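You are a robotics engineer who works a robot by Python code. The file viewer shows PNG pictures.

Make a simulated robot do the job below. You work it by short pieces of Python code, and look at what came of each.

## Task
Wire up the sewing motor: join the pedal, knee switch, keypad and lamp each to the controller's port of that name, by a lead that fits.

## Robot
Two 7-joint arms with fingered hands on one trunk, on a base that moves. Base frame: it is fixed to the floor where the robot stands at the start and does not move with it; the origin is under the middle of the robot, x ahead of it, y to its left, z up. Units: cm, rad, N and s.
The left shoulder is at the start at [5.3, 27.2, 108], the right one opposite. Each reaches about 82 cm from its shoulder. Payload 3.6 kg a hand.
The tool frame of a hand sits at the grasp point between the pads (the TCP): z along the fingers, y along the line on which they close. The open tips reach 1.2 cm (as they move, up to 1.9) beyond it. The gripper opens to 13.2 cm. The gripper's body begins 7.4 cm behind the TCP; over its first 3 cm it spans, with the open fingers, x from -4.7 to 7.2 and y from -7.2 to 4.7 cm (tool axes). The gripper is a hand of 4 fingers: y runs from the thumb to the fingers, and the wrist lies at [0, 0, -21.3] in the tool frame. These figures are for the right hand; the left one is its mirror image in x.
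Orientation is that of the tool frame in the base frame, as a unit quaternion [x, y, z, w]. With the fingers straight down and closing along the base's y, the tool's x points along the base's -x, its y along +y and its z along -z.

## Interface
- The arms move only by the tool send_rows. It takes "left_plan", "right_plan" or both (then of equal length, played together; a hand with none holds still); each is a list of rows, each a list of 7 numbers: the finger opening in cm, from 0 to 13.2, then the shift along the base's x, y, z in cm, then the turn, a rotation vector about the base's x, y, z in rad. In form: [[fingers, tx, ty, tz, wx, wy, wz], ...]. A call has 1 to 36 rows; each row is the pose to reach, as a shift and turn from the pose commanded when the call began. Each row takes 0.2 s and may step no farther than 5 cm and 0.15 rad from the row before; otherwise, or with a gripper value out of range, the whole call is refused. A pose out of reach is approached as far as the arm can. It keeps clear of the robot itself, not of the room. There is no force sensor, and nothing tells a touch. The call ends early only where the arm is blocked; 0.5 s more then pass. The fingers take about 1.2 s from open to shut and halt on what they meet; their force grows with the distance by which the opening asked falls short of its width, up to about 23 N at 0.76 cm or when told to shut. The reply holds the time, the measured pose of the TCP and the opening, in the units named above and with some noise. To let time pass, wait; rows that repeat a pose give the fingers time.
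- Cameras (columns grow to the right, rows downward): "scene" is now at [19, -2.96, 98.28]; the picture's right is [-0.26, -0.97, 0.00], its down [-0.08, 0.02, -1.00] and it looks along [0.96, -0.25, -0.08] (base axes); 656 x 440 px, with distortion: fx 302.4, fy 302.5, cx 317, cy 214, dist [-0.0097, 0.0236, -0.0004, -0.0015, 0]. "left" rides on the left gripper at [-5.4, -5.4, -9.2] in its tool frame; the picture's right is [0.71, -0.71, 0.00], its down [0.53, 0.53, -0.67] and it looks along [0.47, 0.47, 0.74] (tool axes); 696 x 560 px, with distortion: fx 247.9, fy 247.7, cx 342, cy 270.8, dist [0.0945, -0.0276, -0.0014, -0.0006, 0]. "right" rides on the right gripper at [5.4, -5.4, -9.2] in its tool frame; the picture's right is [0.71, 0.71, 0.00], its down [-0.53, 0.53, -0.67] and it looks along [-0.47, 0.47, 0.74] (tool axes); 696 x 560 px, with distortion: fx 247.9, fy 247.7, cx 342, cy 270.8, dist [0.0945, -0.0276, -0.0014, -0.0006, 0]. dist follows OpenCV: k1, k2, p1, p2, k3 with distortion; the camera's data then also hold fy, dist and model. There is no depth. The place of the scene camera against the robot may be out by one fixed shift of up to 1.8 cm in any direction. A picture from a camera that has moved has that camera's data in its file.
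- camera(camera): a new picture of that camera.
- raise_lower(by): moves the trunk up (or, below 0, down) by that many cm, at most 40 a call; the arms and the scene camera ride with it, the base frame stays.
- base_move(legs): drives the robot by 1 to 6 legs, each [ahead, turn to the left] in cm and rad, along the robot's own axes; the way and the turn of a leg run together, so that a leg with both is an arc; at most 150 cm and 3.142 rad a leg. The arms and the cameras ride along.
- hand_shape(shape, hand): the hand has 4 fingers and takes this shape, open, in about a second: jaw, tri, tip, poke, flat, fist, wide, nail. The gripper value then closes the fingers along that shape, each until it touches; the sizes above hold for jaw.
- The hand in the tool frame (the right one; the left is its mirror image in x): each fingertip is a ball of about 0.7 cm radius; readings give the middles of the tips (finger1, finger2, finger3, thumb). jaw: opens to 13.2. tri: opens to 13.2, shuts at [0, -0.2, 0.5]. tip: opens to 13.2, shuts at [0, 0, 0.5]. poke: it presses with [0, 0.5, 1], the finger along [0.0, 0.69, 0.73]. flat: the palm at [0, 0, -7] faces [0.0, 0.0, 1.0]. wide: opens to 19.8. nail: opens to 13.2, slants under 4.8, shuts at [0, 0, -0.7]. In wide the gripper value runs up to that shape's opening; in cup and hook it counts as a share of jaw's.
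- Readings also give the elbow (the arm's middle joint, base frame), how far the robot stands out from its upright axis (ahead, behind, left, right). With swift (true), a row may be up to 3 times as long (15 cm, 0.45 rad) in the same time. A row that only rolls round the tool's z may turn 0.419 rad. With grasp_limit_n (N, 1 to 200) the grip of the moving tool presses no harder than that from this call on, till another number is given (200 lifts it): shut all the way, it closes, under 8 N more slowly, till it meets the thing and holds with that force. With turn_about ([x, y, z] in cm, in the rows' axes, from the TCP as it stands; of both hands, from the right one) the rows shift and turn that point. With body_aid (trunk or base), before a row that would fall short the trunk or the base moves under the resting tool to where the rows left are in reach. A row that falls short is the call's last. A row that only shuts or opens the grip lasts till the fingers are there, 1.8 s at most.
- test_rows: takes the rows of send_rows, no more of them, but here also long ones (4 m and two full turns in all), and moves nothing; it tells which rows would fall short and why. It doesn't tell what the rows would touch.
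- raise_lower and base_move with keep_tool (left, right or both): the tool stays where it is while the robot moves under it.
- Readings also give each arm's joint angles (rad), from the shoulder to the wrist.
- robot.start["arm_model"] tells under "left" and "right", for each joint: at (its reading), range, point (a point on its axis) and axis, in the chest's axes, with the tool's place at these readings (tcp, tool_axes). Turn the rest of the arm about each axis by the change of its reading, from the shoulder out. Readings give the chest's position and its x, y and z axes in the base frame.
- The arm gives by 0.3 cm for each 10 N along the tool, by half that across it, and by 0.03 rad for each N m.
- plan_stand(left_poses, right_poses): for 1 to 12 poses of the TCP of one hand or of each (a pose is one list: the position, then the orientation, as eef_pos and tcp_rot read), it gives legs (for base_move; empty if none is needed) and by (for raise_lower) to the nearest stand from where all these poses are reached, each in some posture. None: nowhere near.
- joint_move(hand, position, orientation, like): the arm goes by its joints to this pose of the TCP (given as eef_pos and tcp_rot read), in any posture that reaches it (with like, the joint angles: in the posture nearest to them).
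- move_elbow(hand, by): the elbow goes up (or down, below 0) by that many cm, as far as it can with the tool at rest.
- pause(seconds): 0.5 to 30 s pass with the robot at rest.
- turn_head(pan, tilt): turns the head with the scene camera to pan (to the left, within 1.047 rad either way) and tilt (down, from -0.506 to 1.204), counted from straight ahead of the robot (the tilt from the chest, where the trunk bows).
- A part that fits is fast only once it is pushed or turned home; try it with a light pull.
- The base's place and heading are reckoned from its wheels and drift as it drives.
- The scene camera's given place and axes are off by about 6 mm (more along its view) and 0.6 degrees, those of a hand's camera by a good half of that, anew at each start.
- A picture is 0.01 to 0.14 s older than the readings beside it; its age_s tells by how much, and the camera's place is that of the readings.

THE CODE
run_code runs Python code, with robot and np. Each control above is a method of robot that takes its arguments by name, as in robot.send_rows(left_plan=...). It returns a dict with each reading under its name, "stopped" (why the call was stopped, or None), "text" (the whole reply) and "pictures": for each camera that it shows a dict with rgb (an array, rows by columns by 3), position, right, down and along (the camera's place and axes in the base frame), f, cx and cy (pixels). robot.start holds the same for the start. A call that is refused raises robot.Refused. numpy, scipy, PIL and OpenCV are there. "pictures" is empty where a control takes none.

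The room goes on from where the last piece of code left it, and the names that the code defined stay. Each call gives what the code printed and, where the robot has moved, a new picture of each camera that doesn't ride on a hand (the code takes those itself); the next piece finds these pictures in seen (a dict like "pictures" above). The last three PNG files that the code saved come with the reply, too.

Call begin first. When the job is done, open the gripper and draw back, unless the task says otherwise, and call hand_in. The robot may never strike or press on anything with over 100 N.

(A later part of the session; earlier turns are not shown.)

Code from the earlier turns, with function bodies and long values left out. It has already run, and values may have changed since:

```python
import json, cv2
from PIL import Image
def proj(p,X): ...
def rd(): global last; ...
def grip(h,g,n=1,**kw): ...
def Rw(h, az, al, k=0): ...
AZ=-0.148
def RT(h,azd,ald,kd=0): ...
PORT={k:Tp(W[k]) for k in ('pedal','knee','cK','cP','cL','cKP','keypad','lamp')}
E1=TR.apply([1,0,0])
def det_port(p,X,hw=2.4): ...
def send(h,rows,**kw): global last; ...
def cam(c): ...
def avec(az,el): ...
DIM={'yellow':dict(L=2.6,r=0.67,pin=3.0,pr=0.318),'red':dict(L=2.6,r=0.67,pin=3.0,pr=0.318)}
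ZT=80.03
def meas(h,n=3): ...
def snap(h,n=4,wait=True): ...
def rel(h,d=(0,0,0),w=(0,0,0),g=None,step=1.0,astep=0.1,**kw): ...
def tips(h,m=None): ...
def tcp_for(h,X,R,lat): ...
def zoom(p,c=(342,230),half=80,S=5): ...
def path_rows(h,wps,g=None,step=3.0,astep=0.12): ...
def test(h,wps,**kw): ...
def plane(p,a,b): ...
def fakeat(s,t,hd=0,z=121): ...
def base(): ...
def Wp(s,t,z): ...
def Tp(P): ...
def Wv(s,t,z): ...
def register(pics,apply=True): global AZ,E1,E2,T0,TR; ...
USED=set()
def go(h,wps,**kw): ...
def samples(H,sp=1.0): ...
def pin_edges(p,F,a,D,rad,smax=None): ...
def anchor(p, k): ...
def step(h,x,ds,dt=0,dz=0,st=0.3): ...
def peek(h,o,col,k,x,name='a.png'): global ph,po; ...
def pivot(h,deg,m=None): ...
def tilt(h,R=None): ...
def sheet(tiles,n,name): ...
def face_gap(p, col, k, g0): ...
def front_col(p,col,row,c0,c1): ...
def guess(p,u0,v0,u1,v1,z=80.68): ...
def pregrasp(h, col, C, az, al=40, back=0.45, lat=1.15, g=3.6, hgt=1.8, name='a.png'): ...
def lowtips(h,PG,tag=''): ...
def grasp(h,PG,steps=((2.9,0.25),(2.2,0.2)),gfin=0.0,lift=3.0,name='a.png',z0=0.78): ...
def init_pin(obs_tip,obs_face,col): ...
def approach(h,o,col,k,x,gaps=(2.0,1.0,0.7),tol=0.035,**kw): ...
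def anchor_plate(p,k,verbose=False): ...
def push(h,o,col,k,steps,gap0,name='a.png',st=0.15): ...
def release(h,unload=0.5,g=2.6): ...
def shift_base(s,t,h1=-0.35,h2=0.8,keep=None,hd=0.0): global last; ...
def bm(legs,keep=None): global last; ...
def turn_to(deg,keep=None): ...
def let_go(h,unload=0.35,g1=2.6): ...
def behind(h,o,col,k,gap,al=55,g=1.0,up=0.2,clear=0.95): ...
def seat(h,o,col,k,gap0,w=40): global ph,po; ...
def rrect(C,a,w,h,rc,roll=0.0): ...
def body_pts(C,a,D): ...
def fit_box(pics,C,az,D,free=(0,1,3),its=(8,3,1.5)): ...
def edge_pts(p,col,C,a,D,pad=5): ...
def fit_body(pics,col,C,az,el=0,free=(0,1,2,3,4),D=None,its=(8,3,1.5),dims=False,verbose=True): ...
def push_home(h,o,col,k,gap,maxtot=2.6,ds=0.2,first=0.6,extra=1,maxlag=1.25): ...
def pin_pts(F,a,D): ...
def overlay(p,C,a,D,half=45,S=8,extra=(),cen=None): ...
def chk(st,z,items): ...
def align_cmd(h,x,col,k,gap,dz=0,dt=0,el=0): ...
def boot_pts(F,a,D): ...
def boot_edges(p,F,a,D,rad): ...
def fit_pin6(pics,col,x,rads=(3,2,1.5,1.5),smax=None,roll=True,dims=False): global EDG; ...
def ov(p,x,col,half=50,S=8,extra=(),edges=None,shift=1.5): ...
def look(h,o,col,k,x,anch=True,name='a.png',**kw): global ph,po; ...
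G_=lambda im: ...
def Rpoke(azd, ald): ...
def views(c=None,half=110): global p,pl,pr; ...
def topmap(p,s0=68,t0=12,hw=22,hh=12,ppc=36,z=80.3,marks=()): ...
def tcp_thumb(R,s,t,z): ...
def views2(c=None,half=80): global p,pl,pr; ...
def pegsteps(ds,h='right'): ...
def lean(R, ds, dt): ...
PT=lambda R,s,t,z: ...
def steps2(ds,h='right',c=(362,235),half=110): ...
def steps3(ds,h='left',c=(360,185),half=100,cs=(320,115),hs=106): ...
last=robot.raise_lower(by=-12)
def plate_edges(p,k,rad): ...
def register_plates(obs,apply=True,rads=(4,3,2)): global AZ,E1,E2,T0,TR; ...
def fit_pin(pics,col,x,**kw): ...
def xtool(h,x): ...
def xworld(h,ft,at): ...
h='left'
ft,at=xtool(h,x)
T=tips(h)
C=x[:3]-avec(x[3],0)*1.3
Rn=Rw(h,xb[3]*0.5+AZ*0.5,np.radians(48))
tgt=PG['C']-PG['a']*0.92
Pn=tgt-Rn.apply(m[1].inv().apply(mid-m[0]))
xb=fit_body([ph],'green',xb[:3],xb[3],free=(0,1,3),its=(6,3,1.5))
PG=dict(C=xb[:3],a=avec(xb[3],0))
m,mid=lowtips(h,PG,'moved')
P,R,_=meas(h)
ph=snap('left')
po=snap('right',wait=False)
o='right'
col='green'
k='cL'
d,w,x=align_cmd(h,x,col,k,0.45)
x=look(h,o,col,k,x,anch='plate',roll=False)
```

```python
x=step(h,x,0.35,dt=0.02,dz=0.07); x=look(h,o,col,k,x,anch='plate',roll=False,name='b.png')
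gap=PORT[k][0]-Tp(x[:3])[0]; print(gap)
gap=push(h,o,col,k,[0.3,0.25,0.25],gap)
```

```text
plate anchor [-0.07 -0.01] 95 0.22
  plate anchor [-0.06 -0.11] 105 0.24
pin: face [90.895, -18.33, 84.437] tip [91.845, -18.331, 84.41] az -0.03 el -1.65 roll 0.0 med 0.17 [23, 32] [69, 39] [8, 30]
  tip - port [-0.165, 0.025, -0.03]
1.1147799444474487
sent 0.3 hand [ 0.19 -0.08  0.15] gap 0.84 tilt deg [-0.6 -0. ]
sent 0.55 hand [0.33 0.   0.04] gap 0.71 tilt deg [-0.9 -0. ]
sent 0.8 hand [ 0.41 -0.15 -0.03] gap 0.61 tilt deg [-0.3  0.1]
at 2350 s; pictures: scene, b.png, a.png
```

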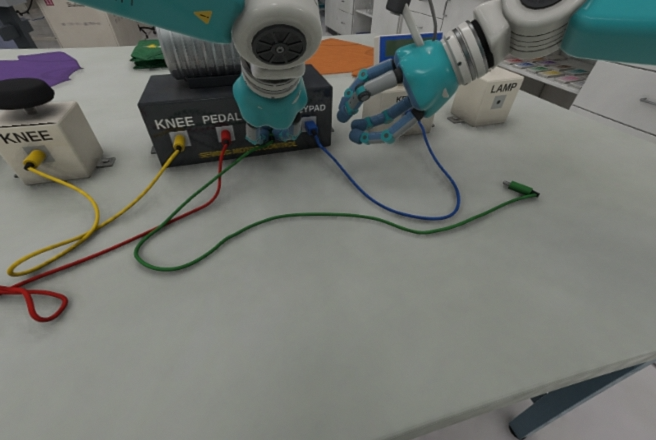

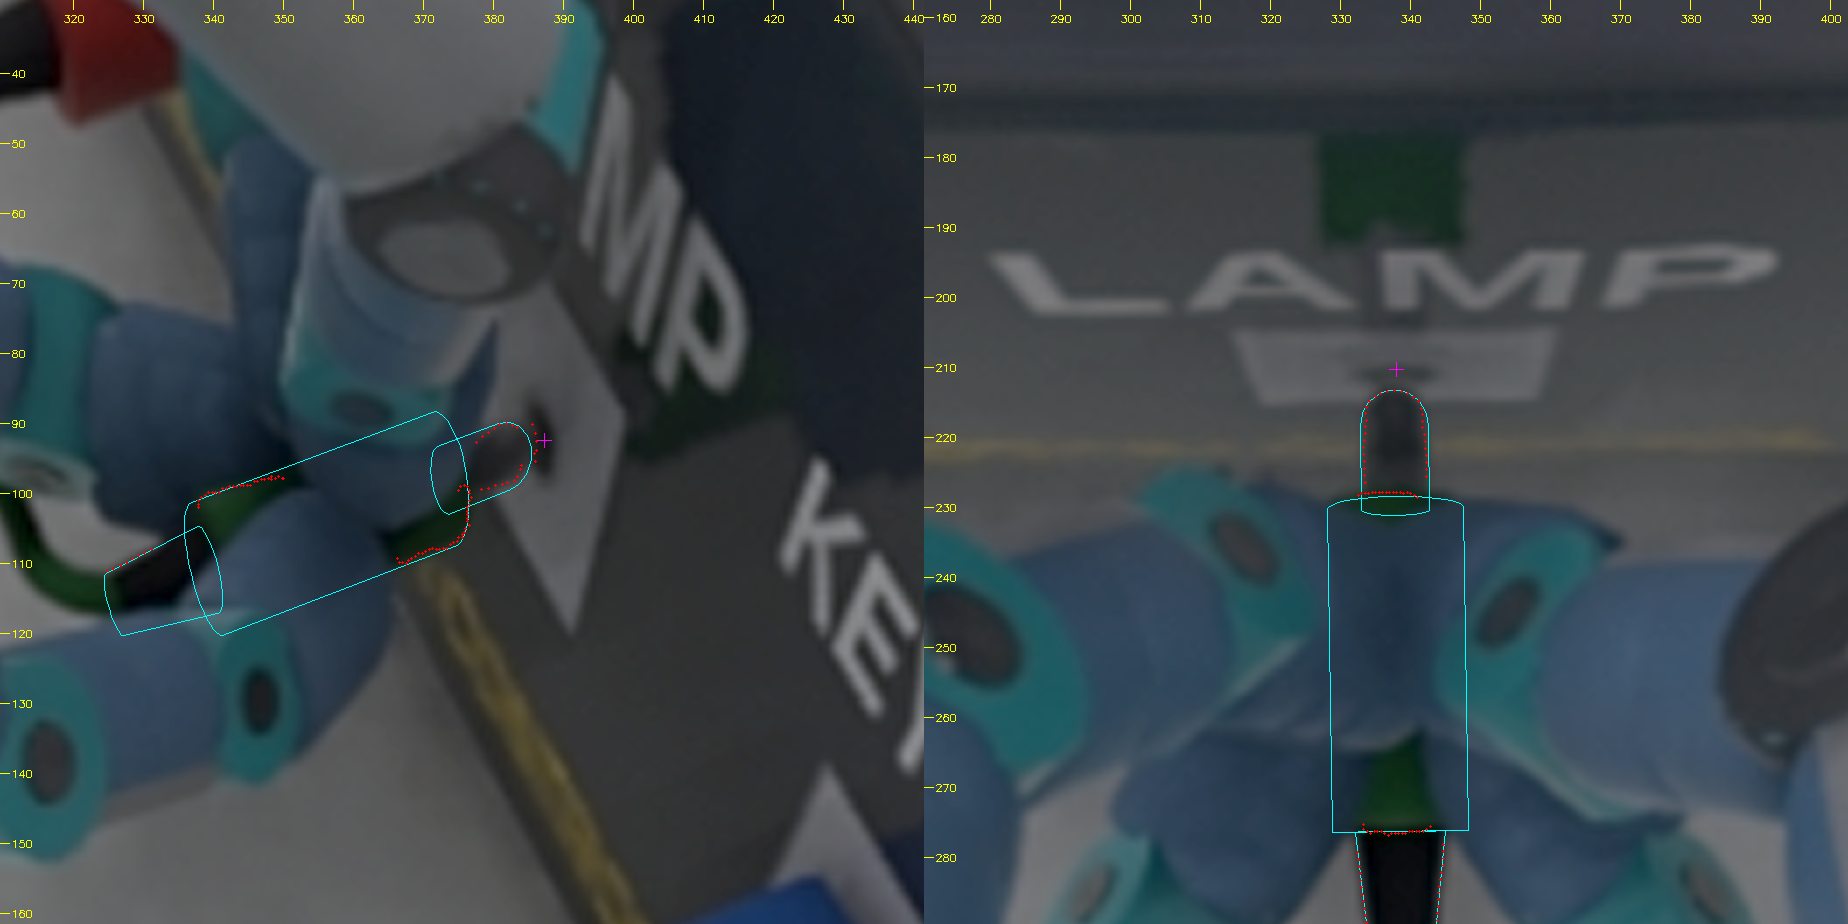

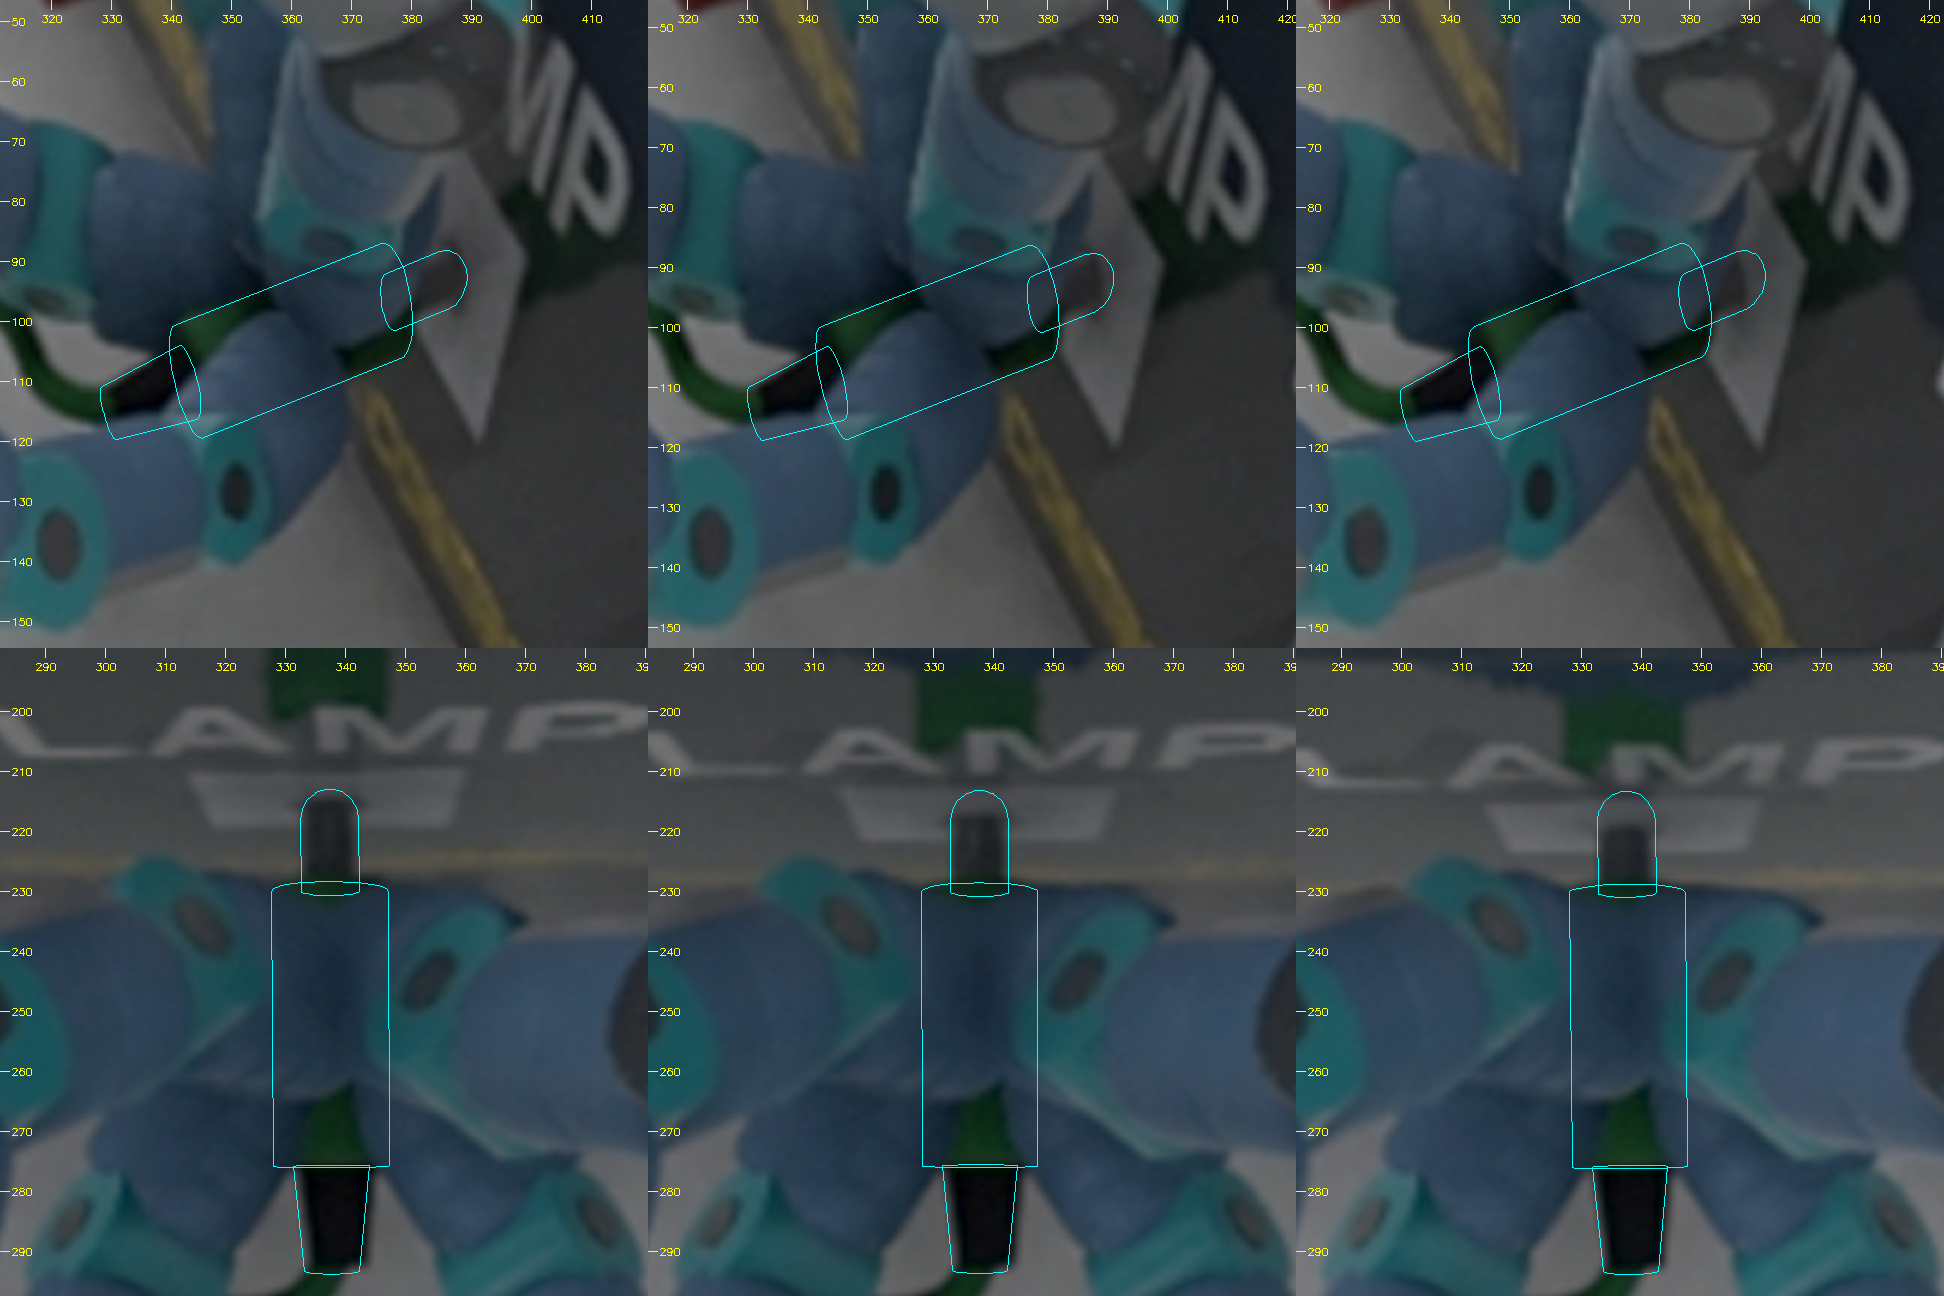

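```python
def push2(h,o,col,k,steps,gap,name='a.png'):
    m0=meas(h,2); tot=np.zeros(3); ims=[]
    for d in steps:
        rel(h,Wv(*d),step=0.15); tot+=d; m=meas(h,1)
        y,im=seat(h,o,col,k,max(gap-d[0]*0.5,0)); gap=y[0]; ims.append(im)
        print('sent',tot.round(2),'hand',Tp(m[0])-Tp(m0[0]),'gap',round(gap,2),'tilt deg',np.degrees(y[1:]).round(1))
        if gap<0.06: break
    sel=ims[-3:]; sheet([im[j] for j in range(len(sel[0])) for im in sel],len(sel),name); return gap
gap=push2(h,o,col,k,[(0.25,0.08,0.1),(0.25,0.04,0.06),(0.25,0.04,0.06)],gap)
```

```text
sent [0.25 0.08 0.1 ] hand [0.29 0.18 0.24] gap 0.55 tilt deg [-1.1 -0.5]
sent [0.5  0.12 0.16] hand [0.26 0.12 0.26] gap 0.49 tilt deg [-1.8 -1.3]
sent [0.75 0.16 0.22] hand [0.58 0.04 0.3 ] gap 0.27 tilt deg [-2.3 -2.1]
at 2365 s; pictures: scene, a.png
```

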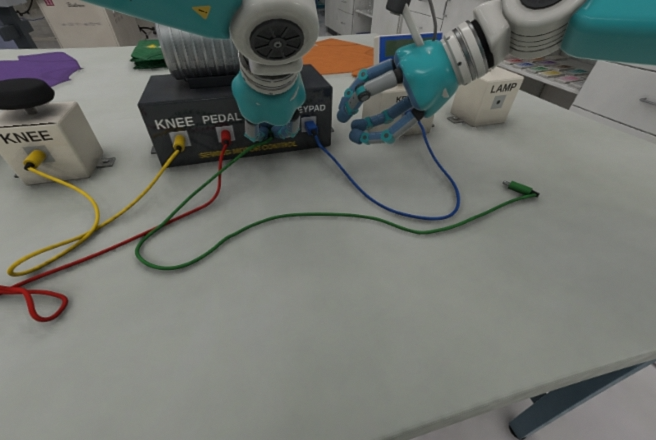

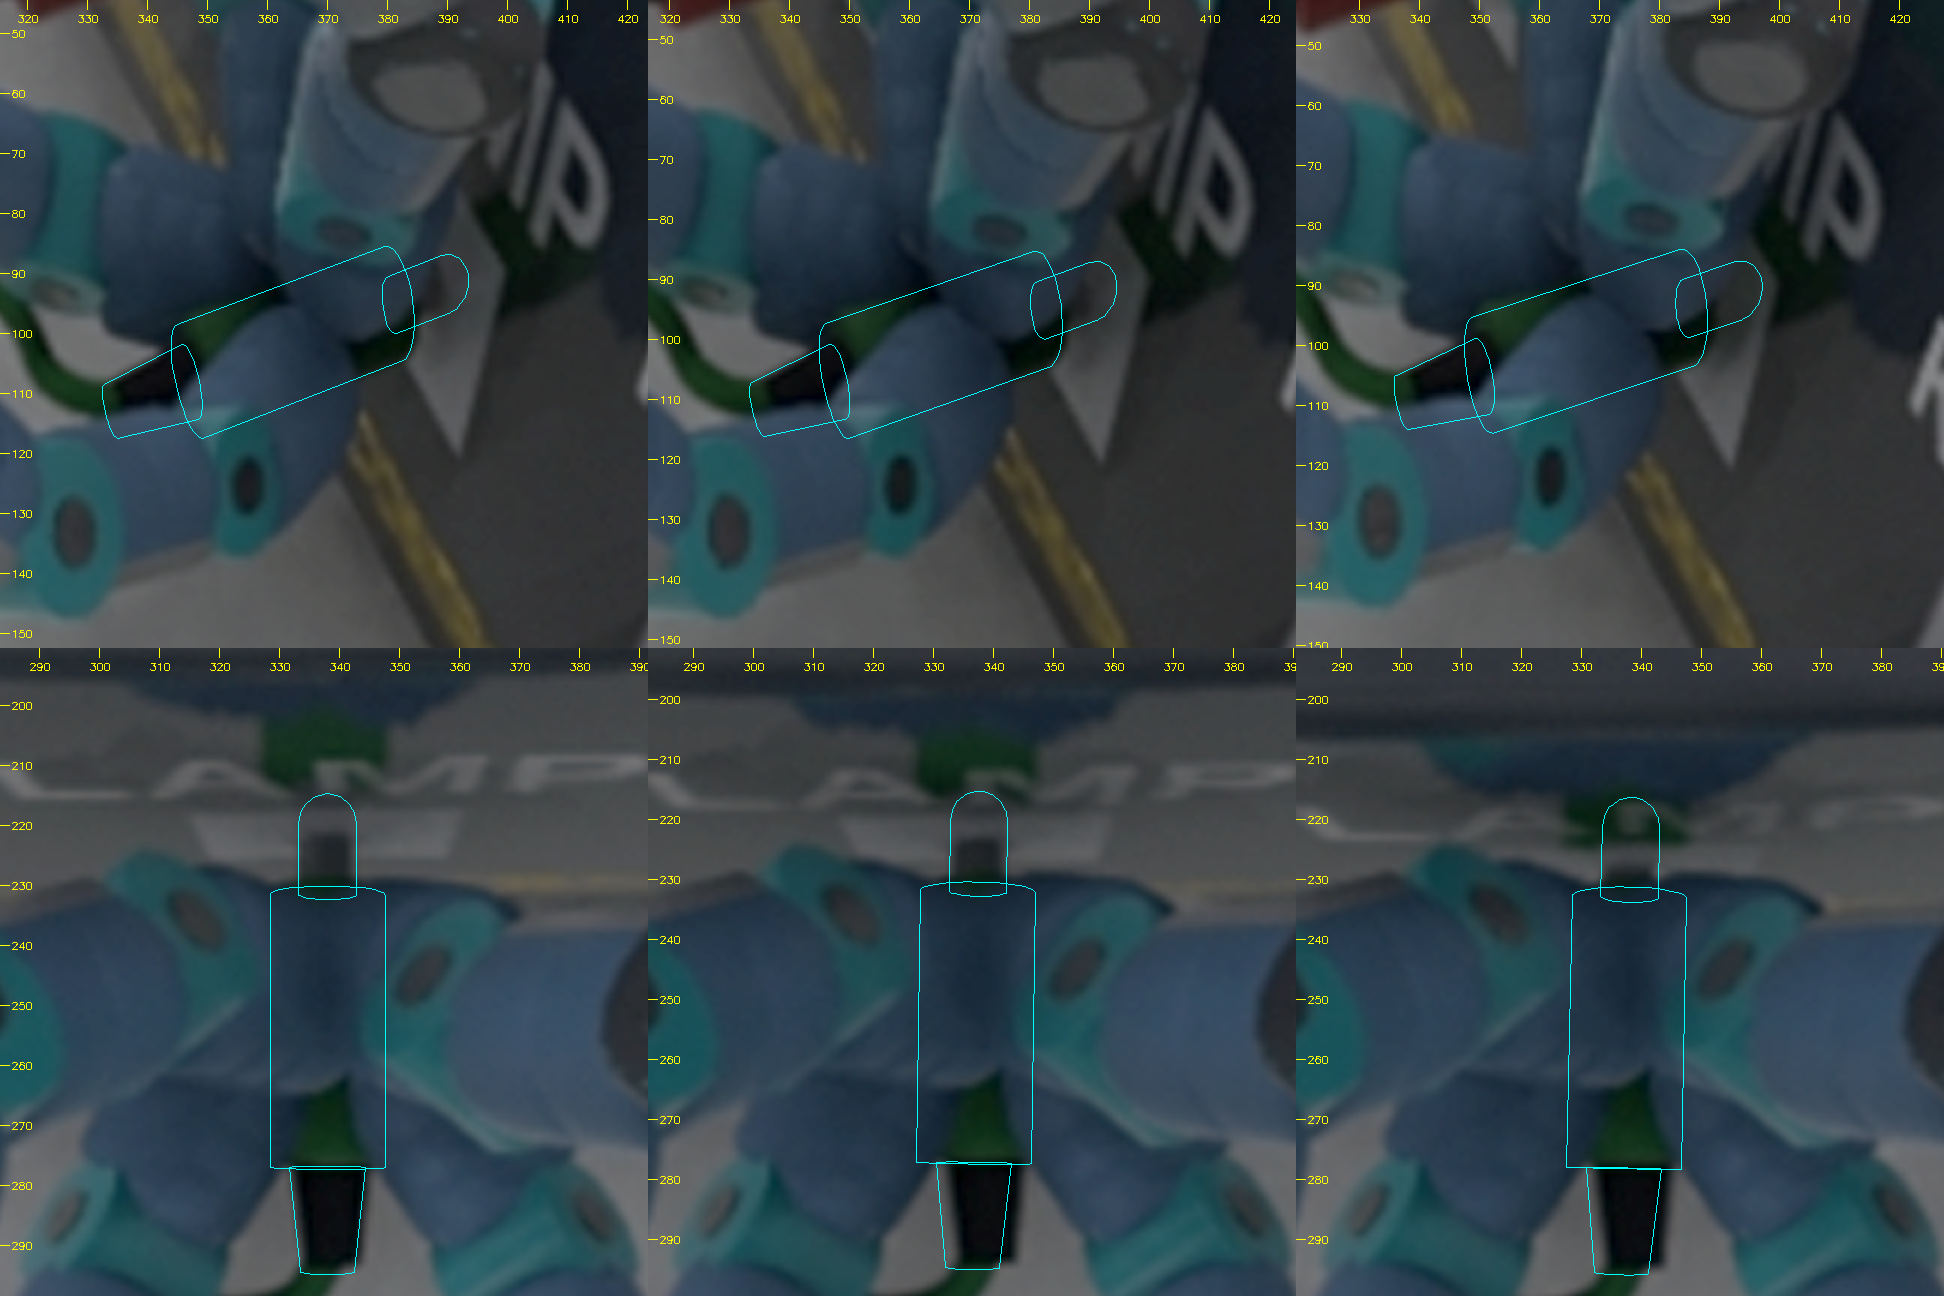

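```python
gap=push2(h,o,col,k,[(0.15,0.0,-0.12),(0.2,0.02,-0.03),(0.15,0.02,0.0)],gap)
```

```text
sent [ 0.15  0.   -0.12] hand [ 0.06  0.16 -0.16] gap 0.01 tilt deg [-1.6 -1.5]
at 2372 s; pictures: scene, a.png
```

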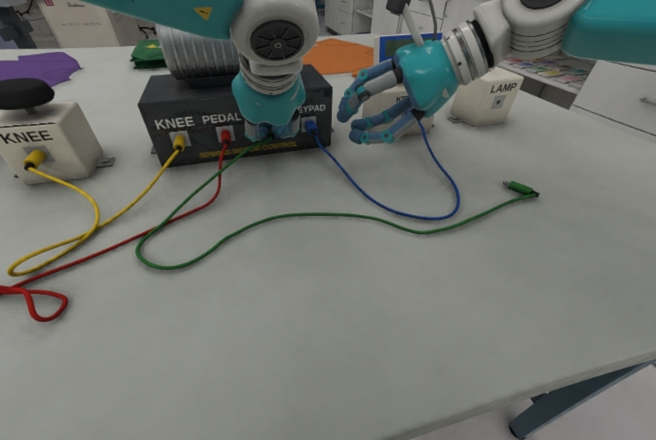

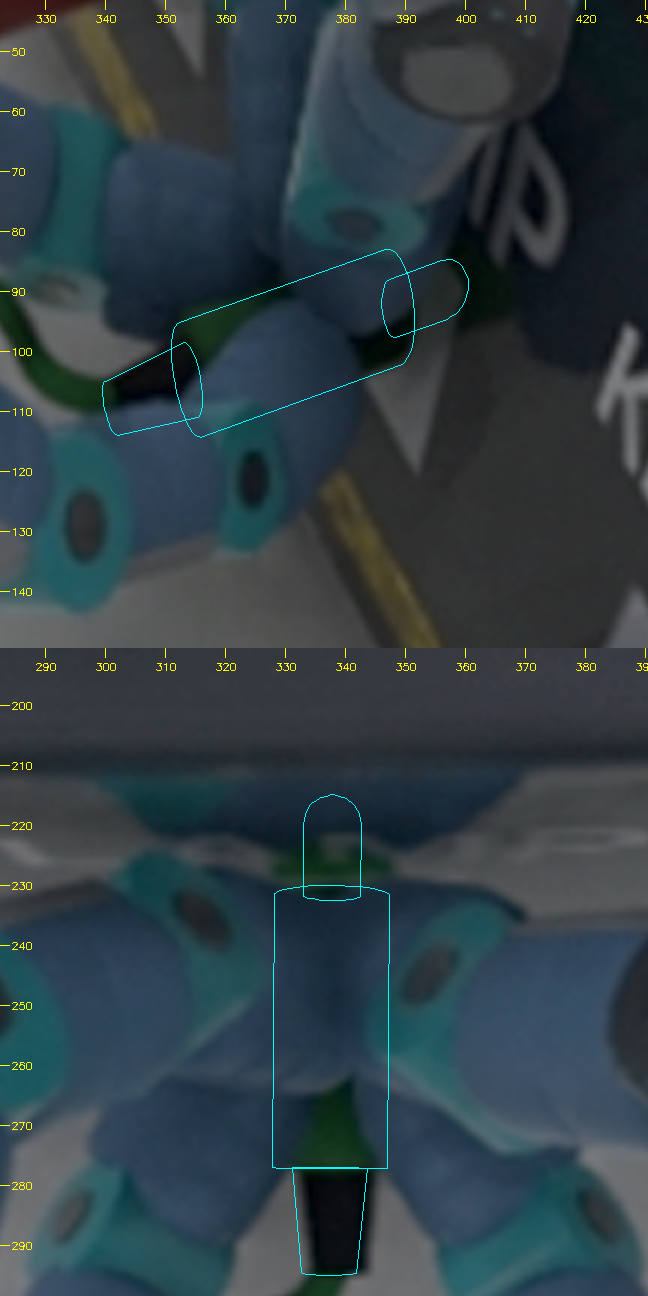

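```python
rel(h,Wv(-0.5,-0.08,-0.08),step=0.15)
send(h,[[1.6,*Wv(-0.1,0,0),0,0,0],[2.0,*Wv(-0.4,0,0),0,0,0],[2.5,*Wv(-0.8,0,0),0,0,0],[3.0,*Wv(-1.4,0,0),0,0,0],[3.4,*Wv(-2.0,0,0),0,0,0]])
y,im=seat(h,o,col,k,0,w=10); print(y[0],np.degrees(y[1:])); sheet(im,2,'a.png'); USED.add('cL')
```

```text
0.04608492405030672 [-2.41  3.18]
at 2377 s; pictures: scene, a.png
```

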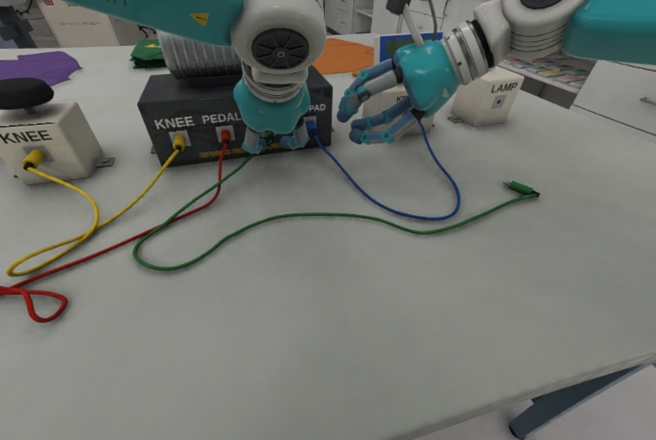

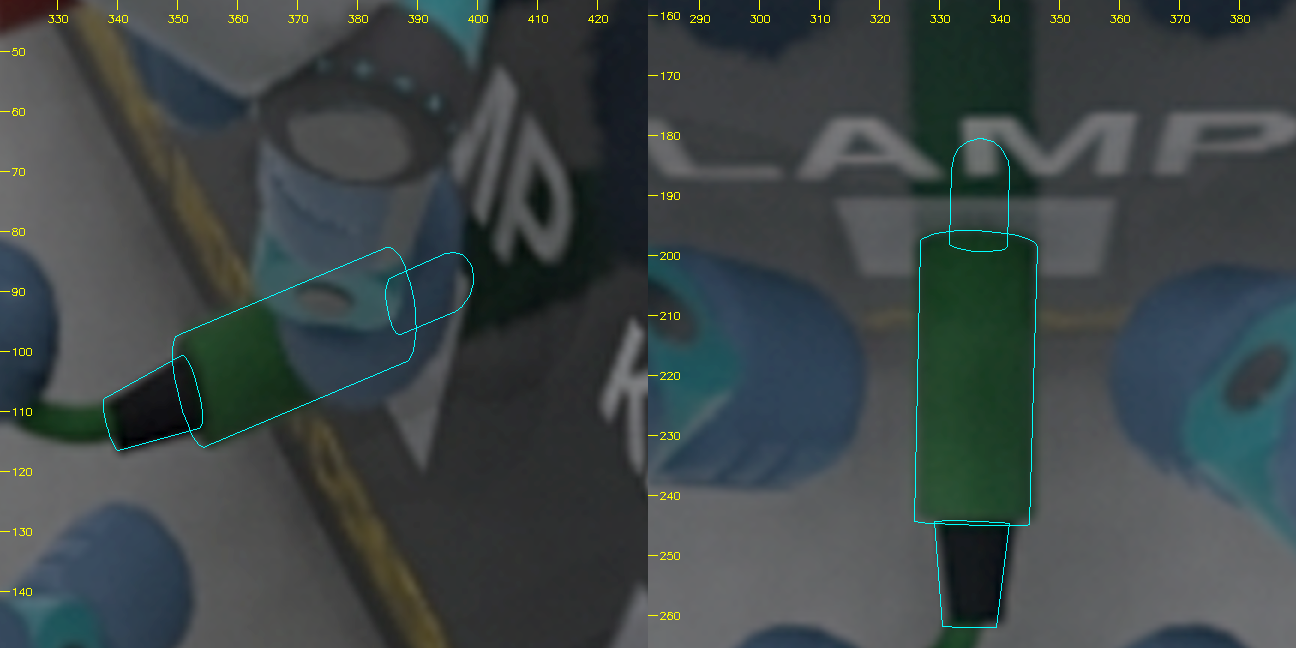

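```python
rel(h,Wv(-0.7,0,2.0),step=0.5); rel(h,Wv(-2.5,0,2.5),step=0.8)
for col_,k_ in(('green','cL'),('red','cP'),('yellow','cK'),('blue','cKP')):
    y,im=seat('left','right' if k_ in('cL','cKP') else None,col_,k_,0,w=10); print(k_,round(y[0],3),np.degrees(y[1:]).round(1))
pl=snap('left'); pr=snap('right',wait=False)
sheet([zoom(pl,proj(pl,Wp(*PORT[k_])-E1*1.5),45,5) for k_ in('cK','cP','cL','cKP')]+[zoom(pr,proj(pr,Wp(*PORT[k_])-E1*1.5),45,5) for k_ in('cK','cP','cL','cKP')],4,'a.png')
```

```text
cL -0.075 [-2.  3.]
cP -0.055 [-4.2  8.3]
cK -0.045 [-5.1  5.2]
cKP 0.017 [ 0.6 -0.1]
at 2383 s; pictures: scene, a.png
```

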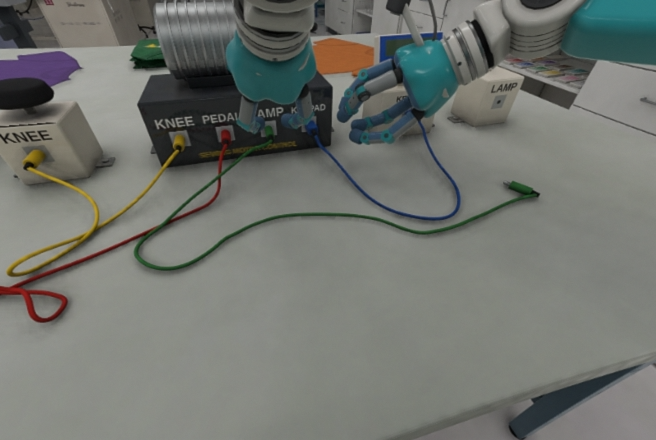

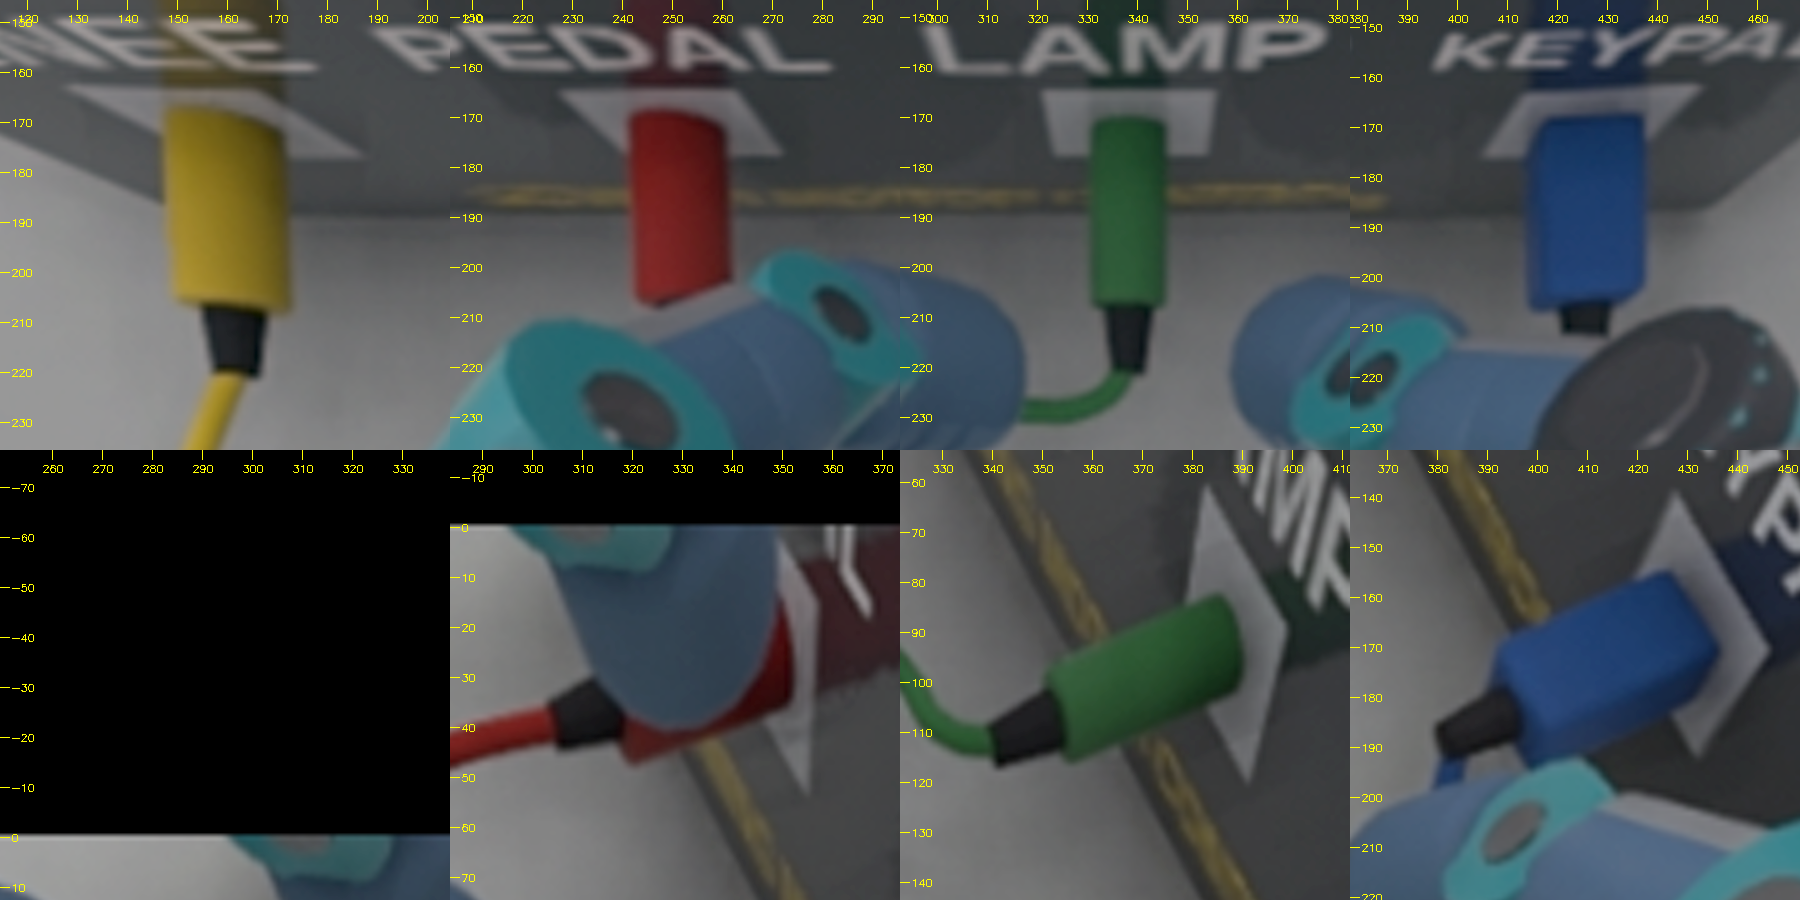

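```python
rel('right',Wv(-4,-4,6),step=1.5)
ims=[]
go('left',[(Wp(80,-10,95),RT('left',0,40)),(Wp(80,11,94),RT('left',0,38)),(Wp(86,11.85,90),RT('left',0,38))],step=2.5)
y,im=seat('left',None,'yellow','knee',0,w=10); print('knee',round(y[0],3),np.degrees(y[1:]).round(1)); ims+=[im[0],zoom(ph,proj(ph,Wp(*PORT['knee'])-E1*1.0),54,6)]
go('left',[(Wp(81,14,93),RT('left',0,38)),(Wp(81,29,93),RT('left',0,38)),(Wp(86,29.8,90),RT('left',0,38))],step=2.5)
y,im=seat('left',None,'red','pedal',0,w=10); print('pedal',round(y[0],3),np.degrees(y[1:]).round(1)); ims+=[im[0],zoom(ph,proj(ph,Wp(*PORT['pedal'])-E1*1.0),54,6)]
sheet(ims,2,'a.png')
```

```text
left at [85.86 12.12 89.96] err 0.3 0.004 q [1.372, 1.103, -1.627, 2.0, -2.429, 1.065, 0.82]
knee -0.061 [-1.2  3.7]
left at [85.92 29.74 89.97] err 0.11 0.008 q [1.314, 1.494, -1.73, 1.913, -2.335, 0.648, 0.49]
pedal -0.046 [-0.6  8.5]
at 2392 s; pictures: scene, a.png
```

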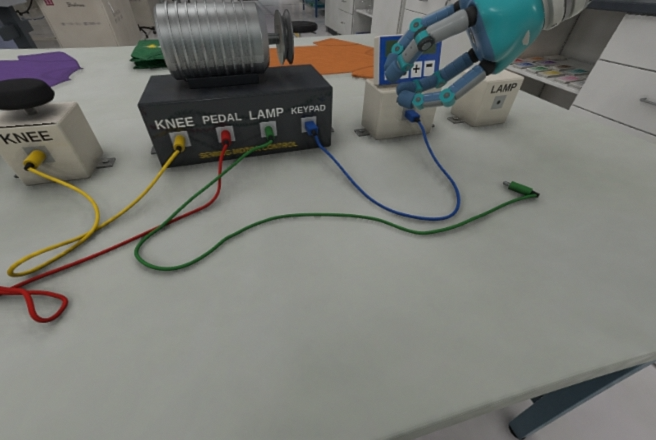

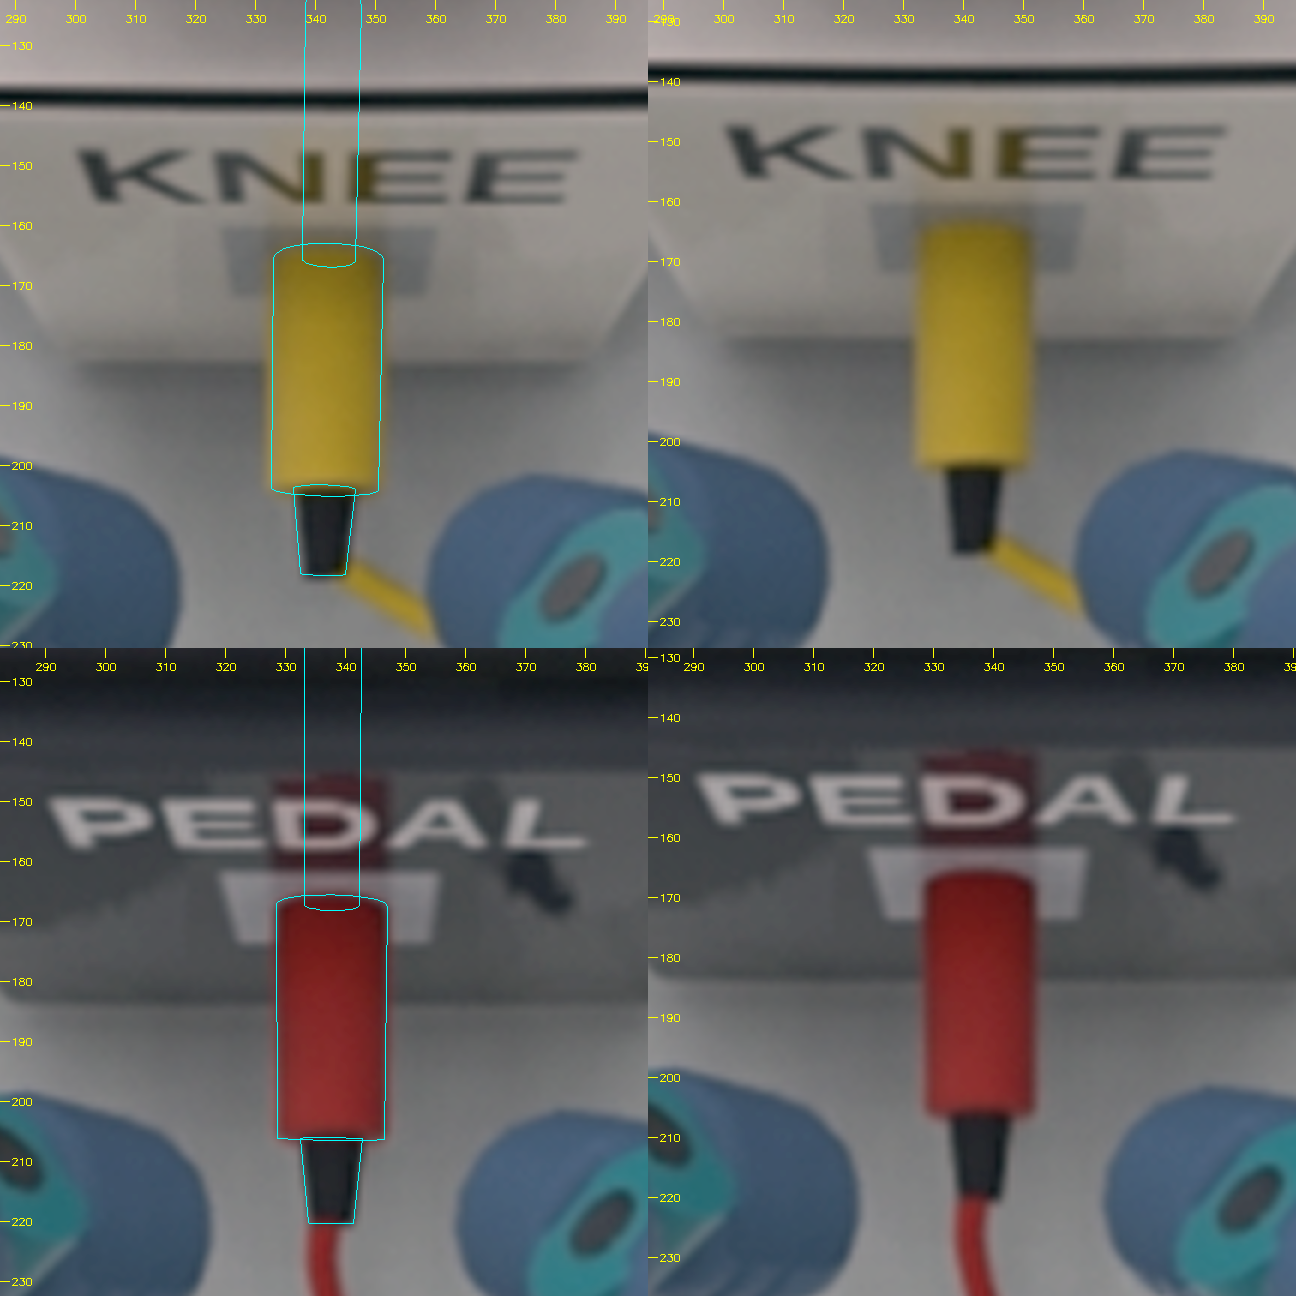

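```python
go('left',[(Wp(80,27,95),RT('left',0,38)),(Wp(70,0,99),RT('left',-35,30))],step=3)
go('right',[(Wp(68,-28,99),RT('right',45,30))],step=3)
print(last['stands out'])
turn_to(42); bm([[-21,0]]); turn_to(-42); print(last['stands out'])
robot.turn_head(pan=0.0,tilt=1.1); rd(); p=cam('scene')
```

```text
left at [70.26 -0.47 99.26] err 0.6 0.003 q [1.646, 1.087, -1.55, 2.428, -2.054, 1.091, 0.527]
right at [ 67.84 -28.04  99.4 ] err 0.43 0.006 q [1.012, 1.079, -0.841, 2.398, -1.915, 1.337, -0.159]
[42.6, 25.2, 53.3, 57.6]
base [ 33.01 -13.32] 41.8 None [] L [53.14 22.4  99.18] R [71.51  1.39 99.3 ]
base [ 17.83 -26.33] 41.6 None [] L [37.87  9.02 99.12] R [ 56.02 -11.84  99.25]
base [ 21.66 -21.78] -41.3 None [] L [ 58.96 -37.51  99.19] R [ 40.54 -57.94  99.26]
[42.6, 25.5, 53.1, 57.7]
at 2408 s; pictures: scene
```

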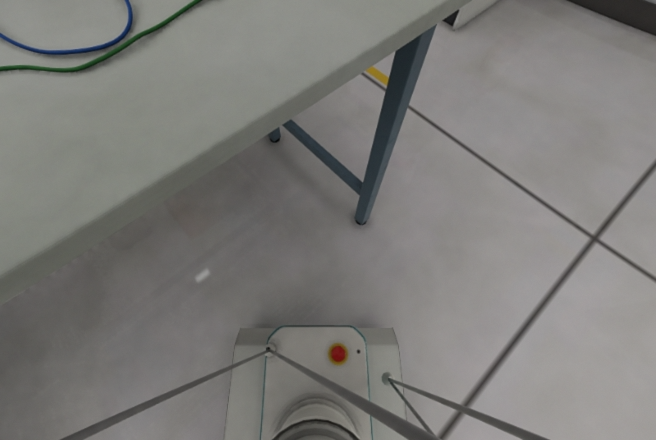

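```python
turn_to(-52); bm([[13,0]]); turn_to(-6)
robot.turn_head(pan=-0.15,tilt=0.6); rd(); p=cam('scene')
Image.fromarray(cv2.resize(G_(p['rgb']),None,fx=2.5,fy=2.5,interpolation=cv2.INTER_CUBIC)).save('a.png')
Image.fromarray(topmap(p,74,-45,24,18,26)).save('b.png')
```

```text
base [ 22.4  -21.17] -52.0 None [] L [ 56.17 -43.72  99.28] R [ 34.05 -60.45  99.21]
base [ 29.86 -31.22] -52.0 None [] L [ 63.7  -53.78  99.11] R [ 41.65 -70.68  99.21]
base [ 30.14 -35.  ] -5.9 None [] L [ 69.6  -26.11  99.19] R [ 66.23 -53.59  99.13]
at 2416 s; pictures: scene, a.png, b.png
```

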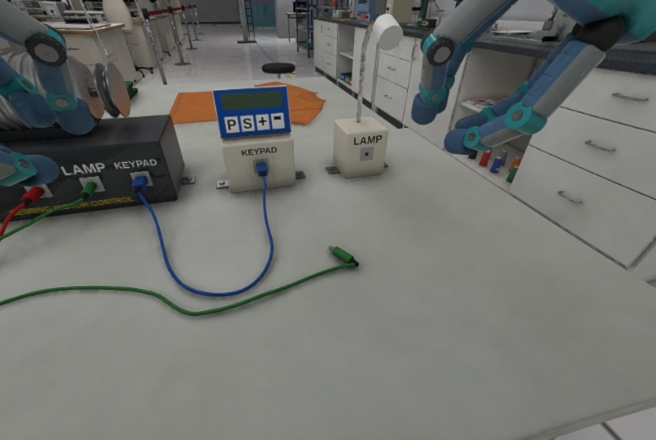

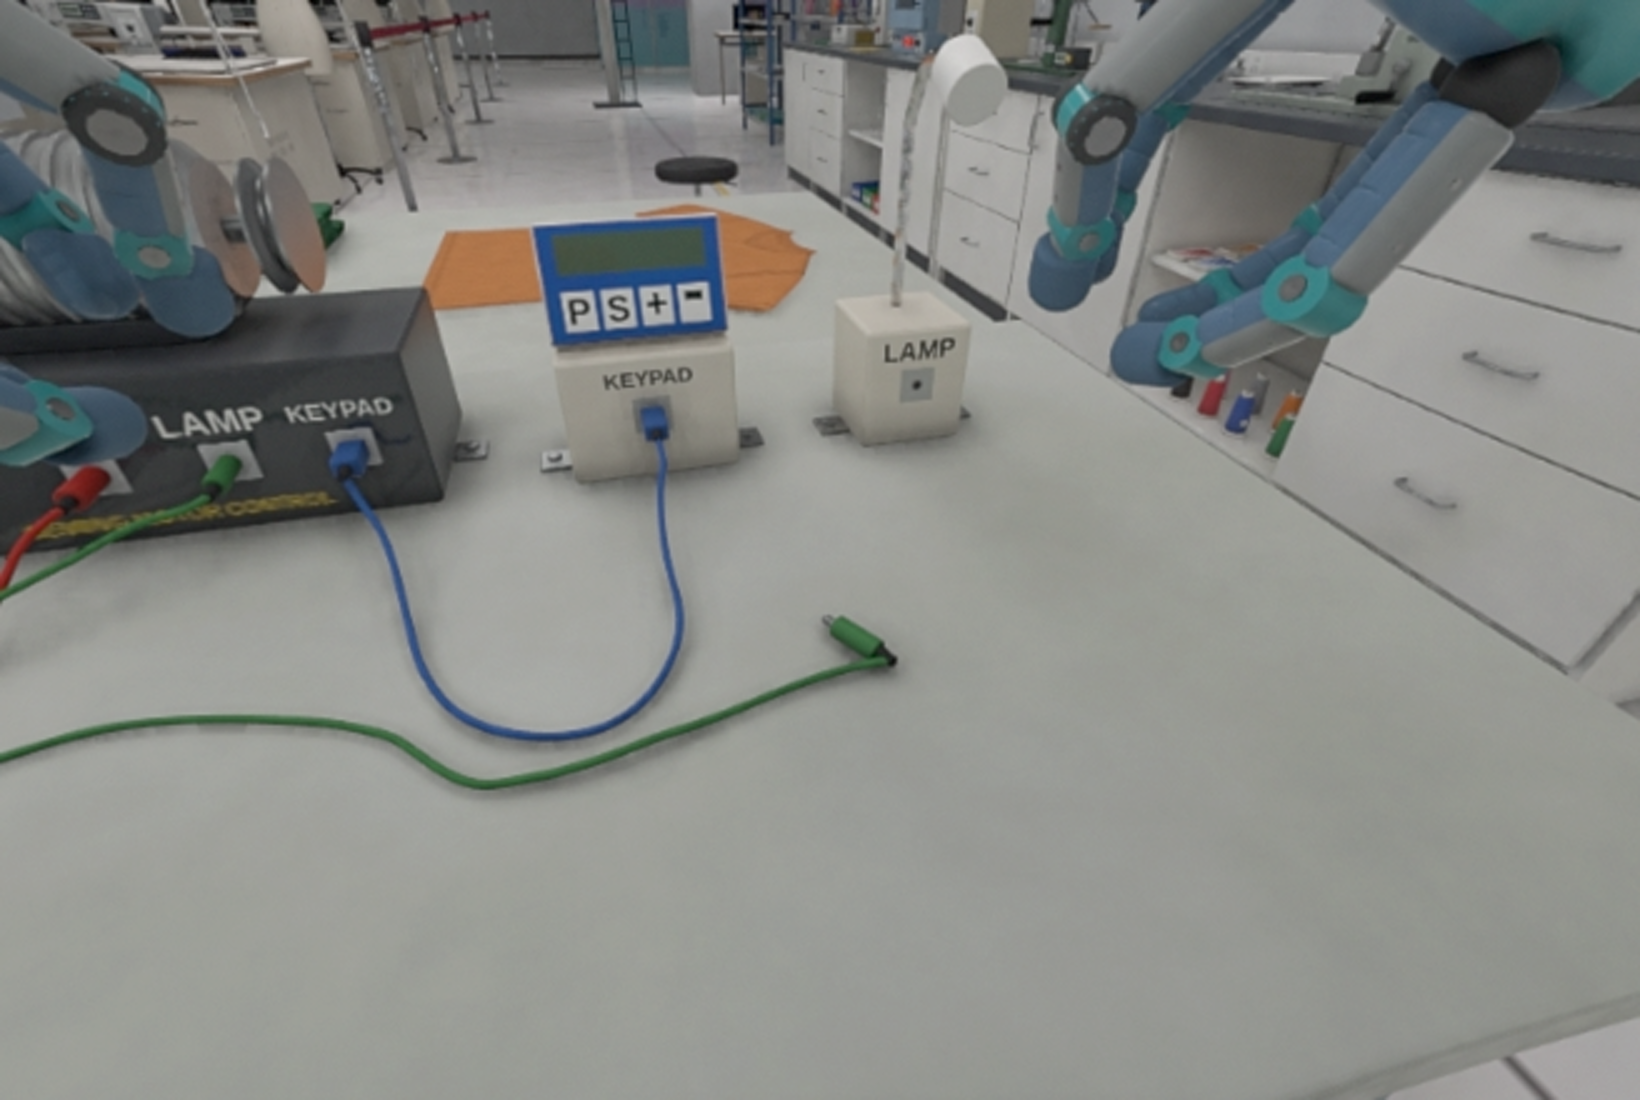

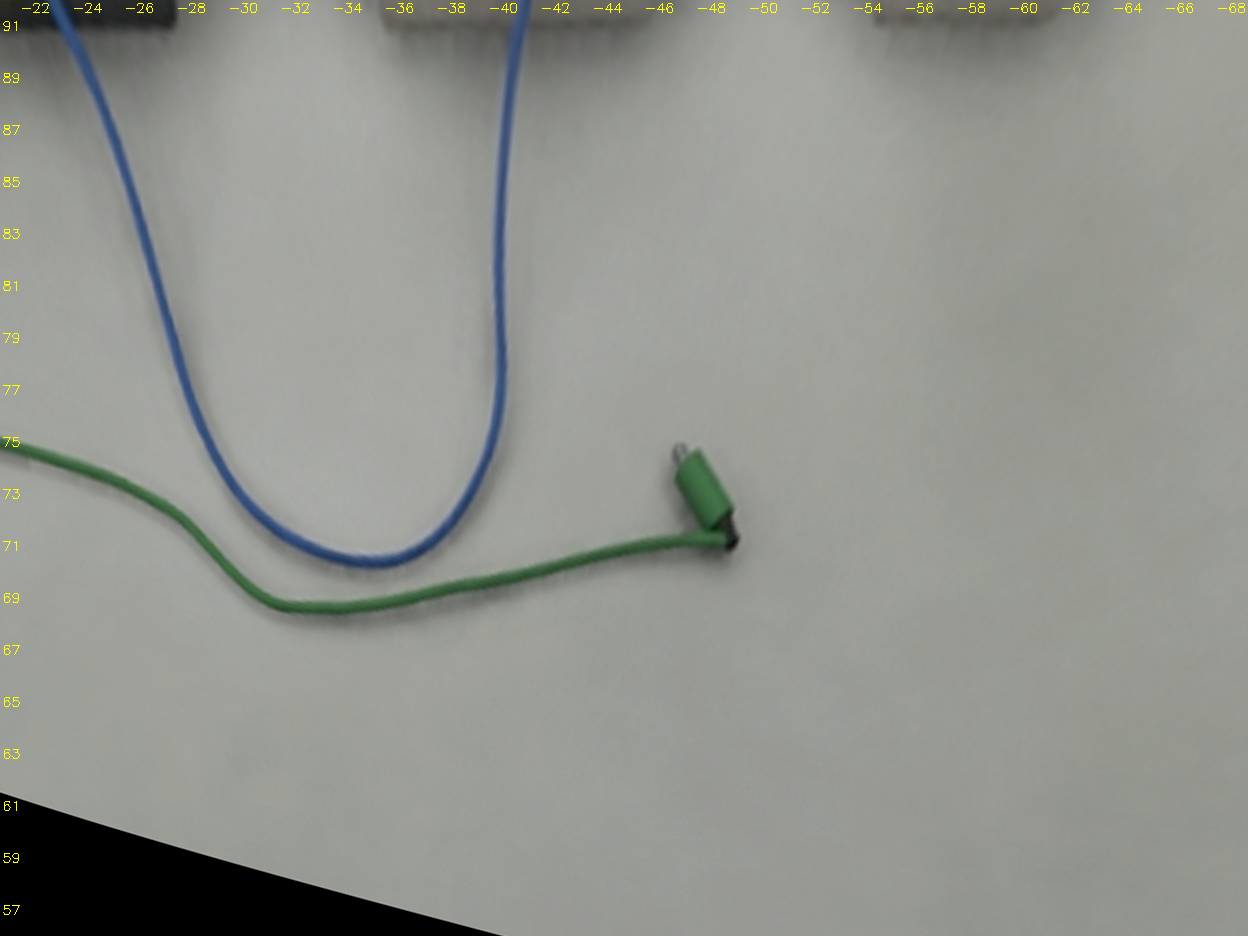

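```python
go('right',[(Wp(77,-58,91),RT('right',5,50))],step=2.5)
go('left',[(Wp(77,-38,93),RT('left',-35,50))],step=2.5)
pl=snap('left'); pr=snap('right',wait=False)
for q in(pl,pr):
    d,_=det_port(q,Wp(*PORT['lamp'])); print(d and d['uv'],proj(q,Wp(*PORT['lamp'])))
register([pl,pr],apply=False)
sheet([G_(pl['rgb']),G_(pr['rgb'])],2,'a.png')
```

```text
right at [ 76.91 -57.93  91.04] err 0.12 0.004 q [0.705, 0.86, -0.932, 2.203, -2.859, 1.323, 0.36]
left at [ 76.99 -37.75  92.95] err 0.25 0.005 q [1.428, 0.681, -1.595, 2.091, -2.719, 1.115, 0.799]
[431.51  10.28] [442.66   4.47]
[374.44  80.01] [388.2   81.77]
register 2 ports ['lamp'] shift [0.093, 1.109] turn 0.0 rms 0.5
at 2421 s; pictures: scene, a.png
```

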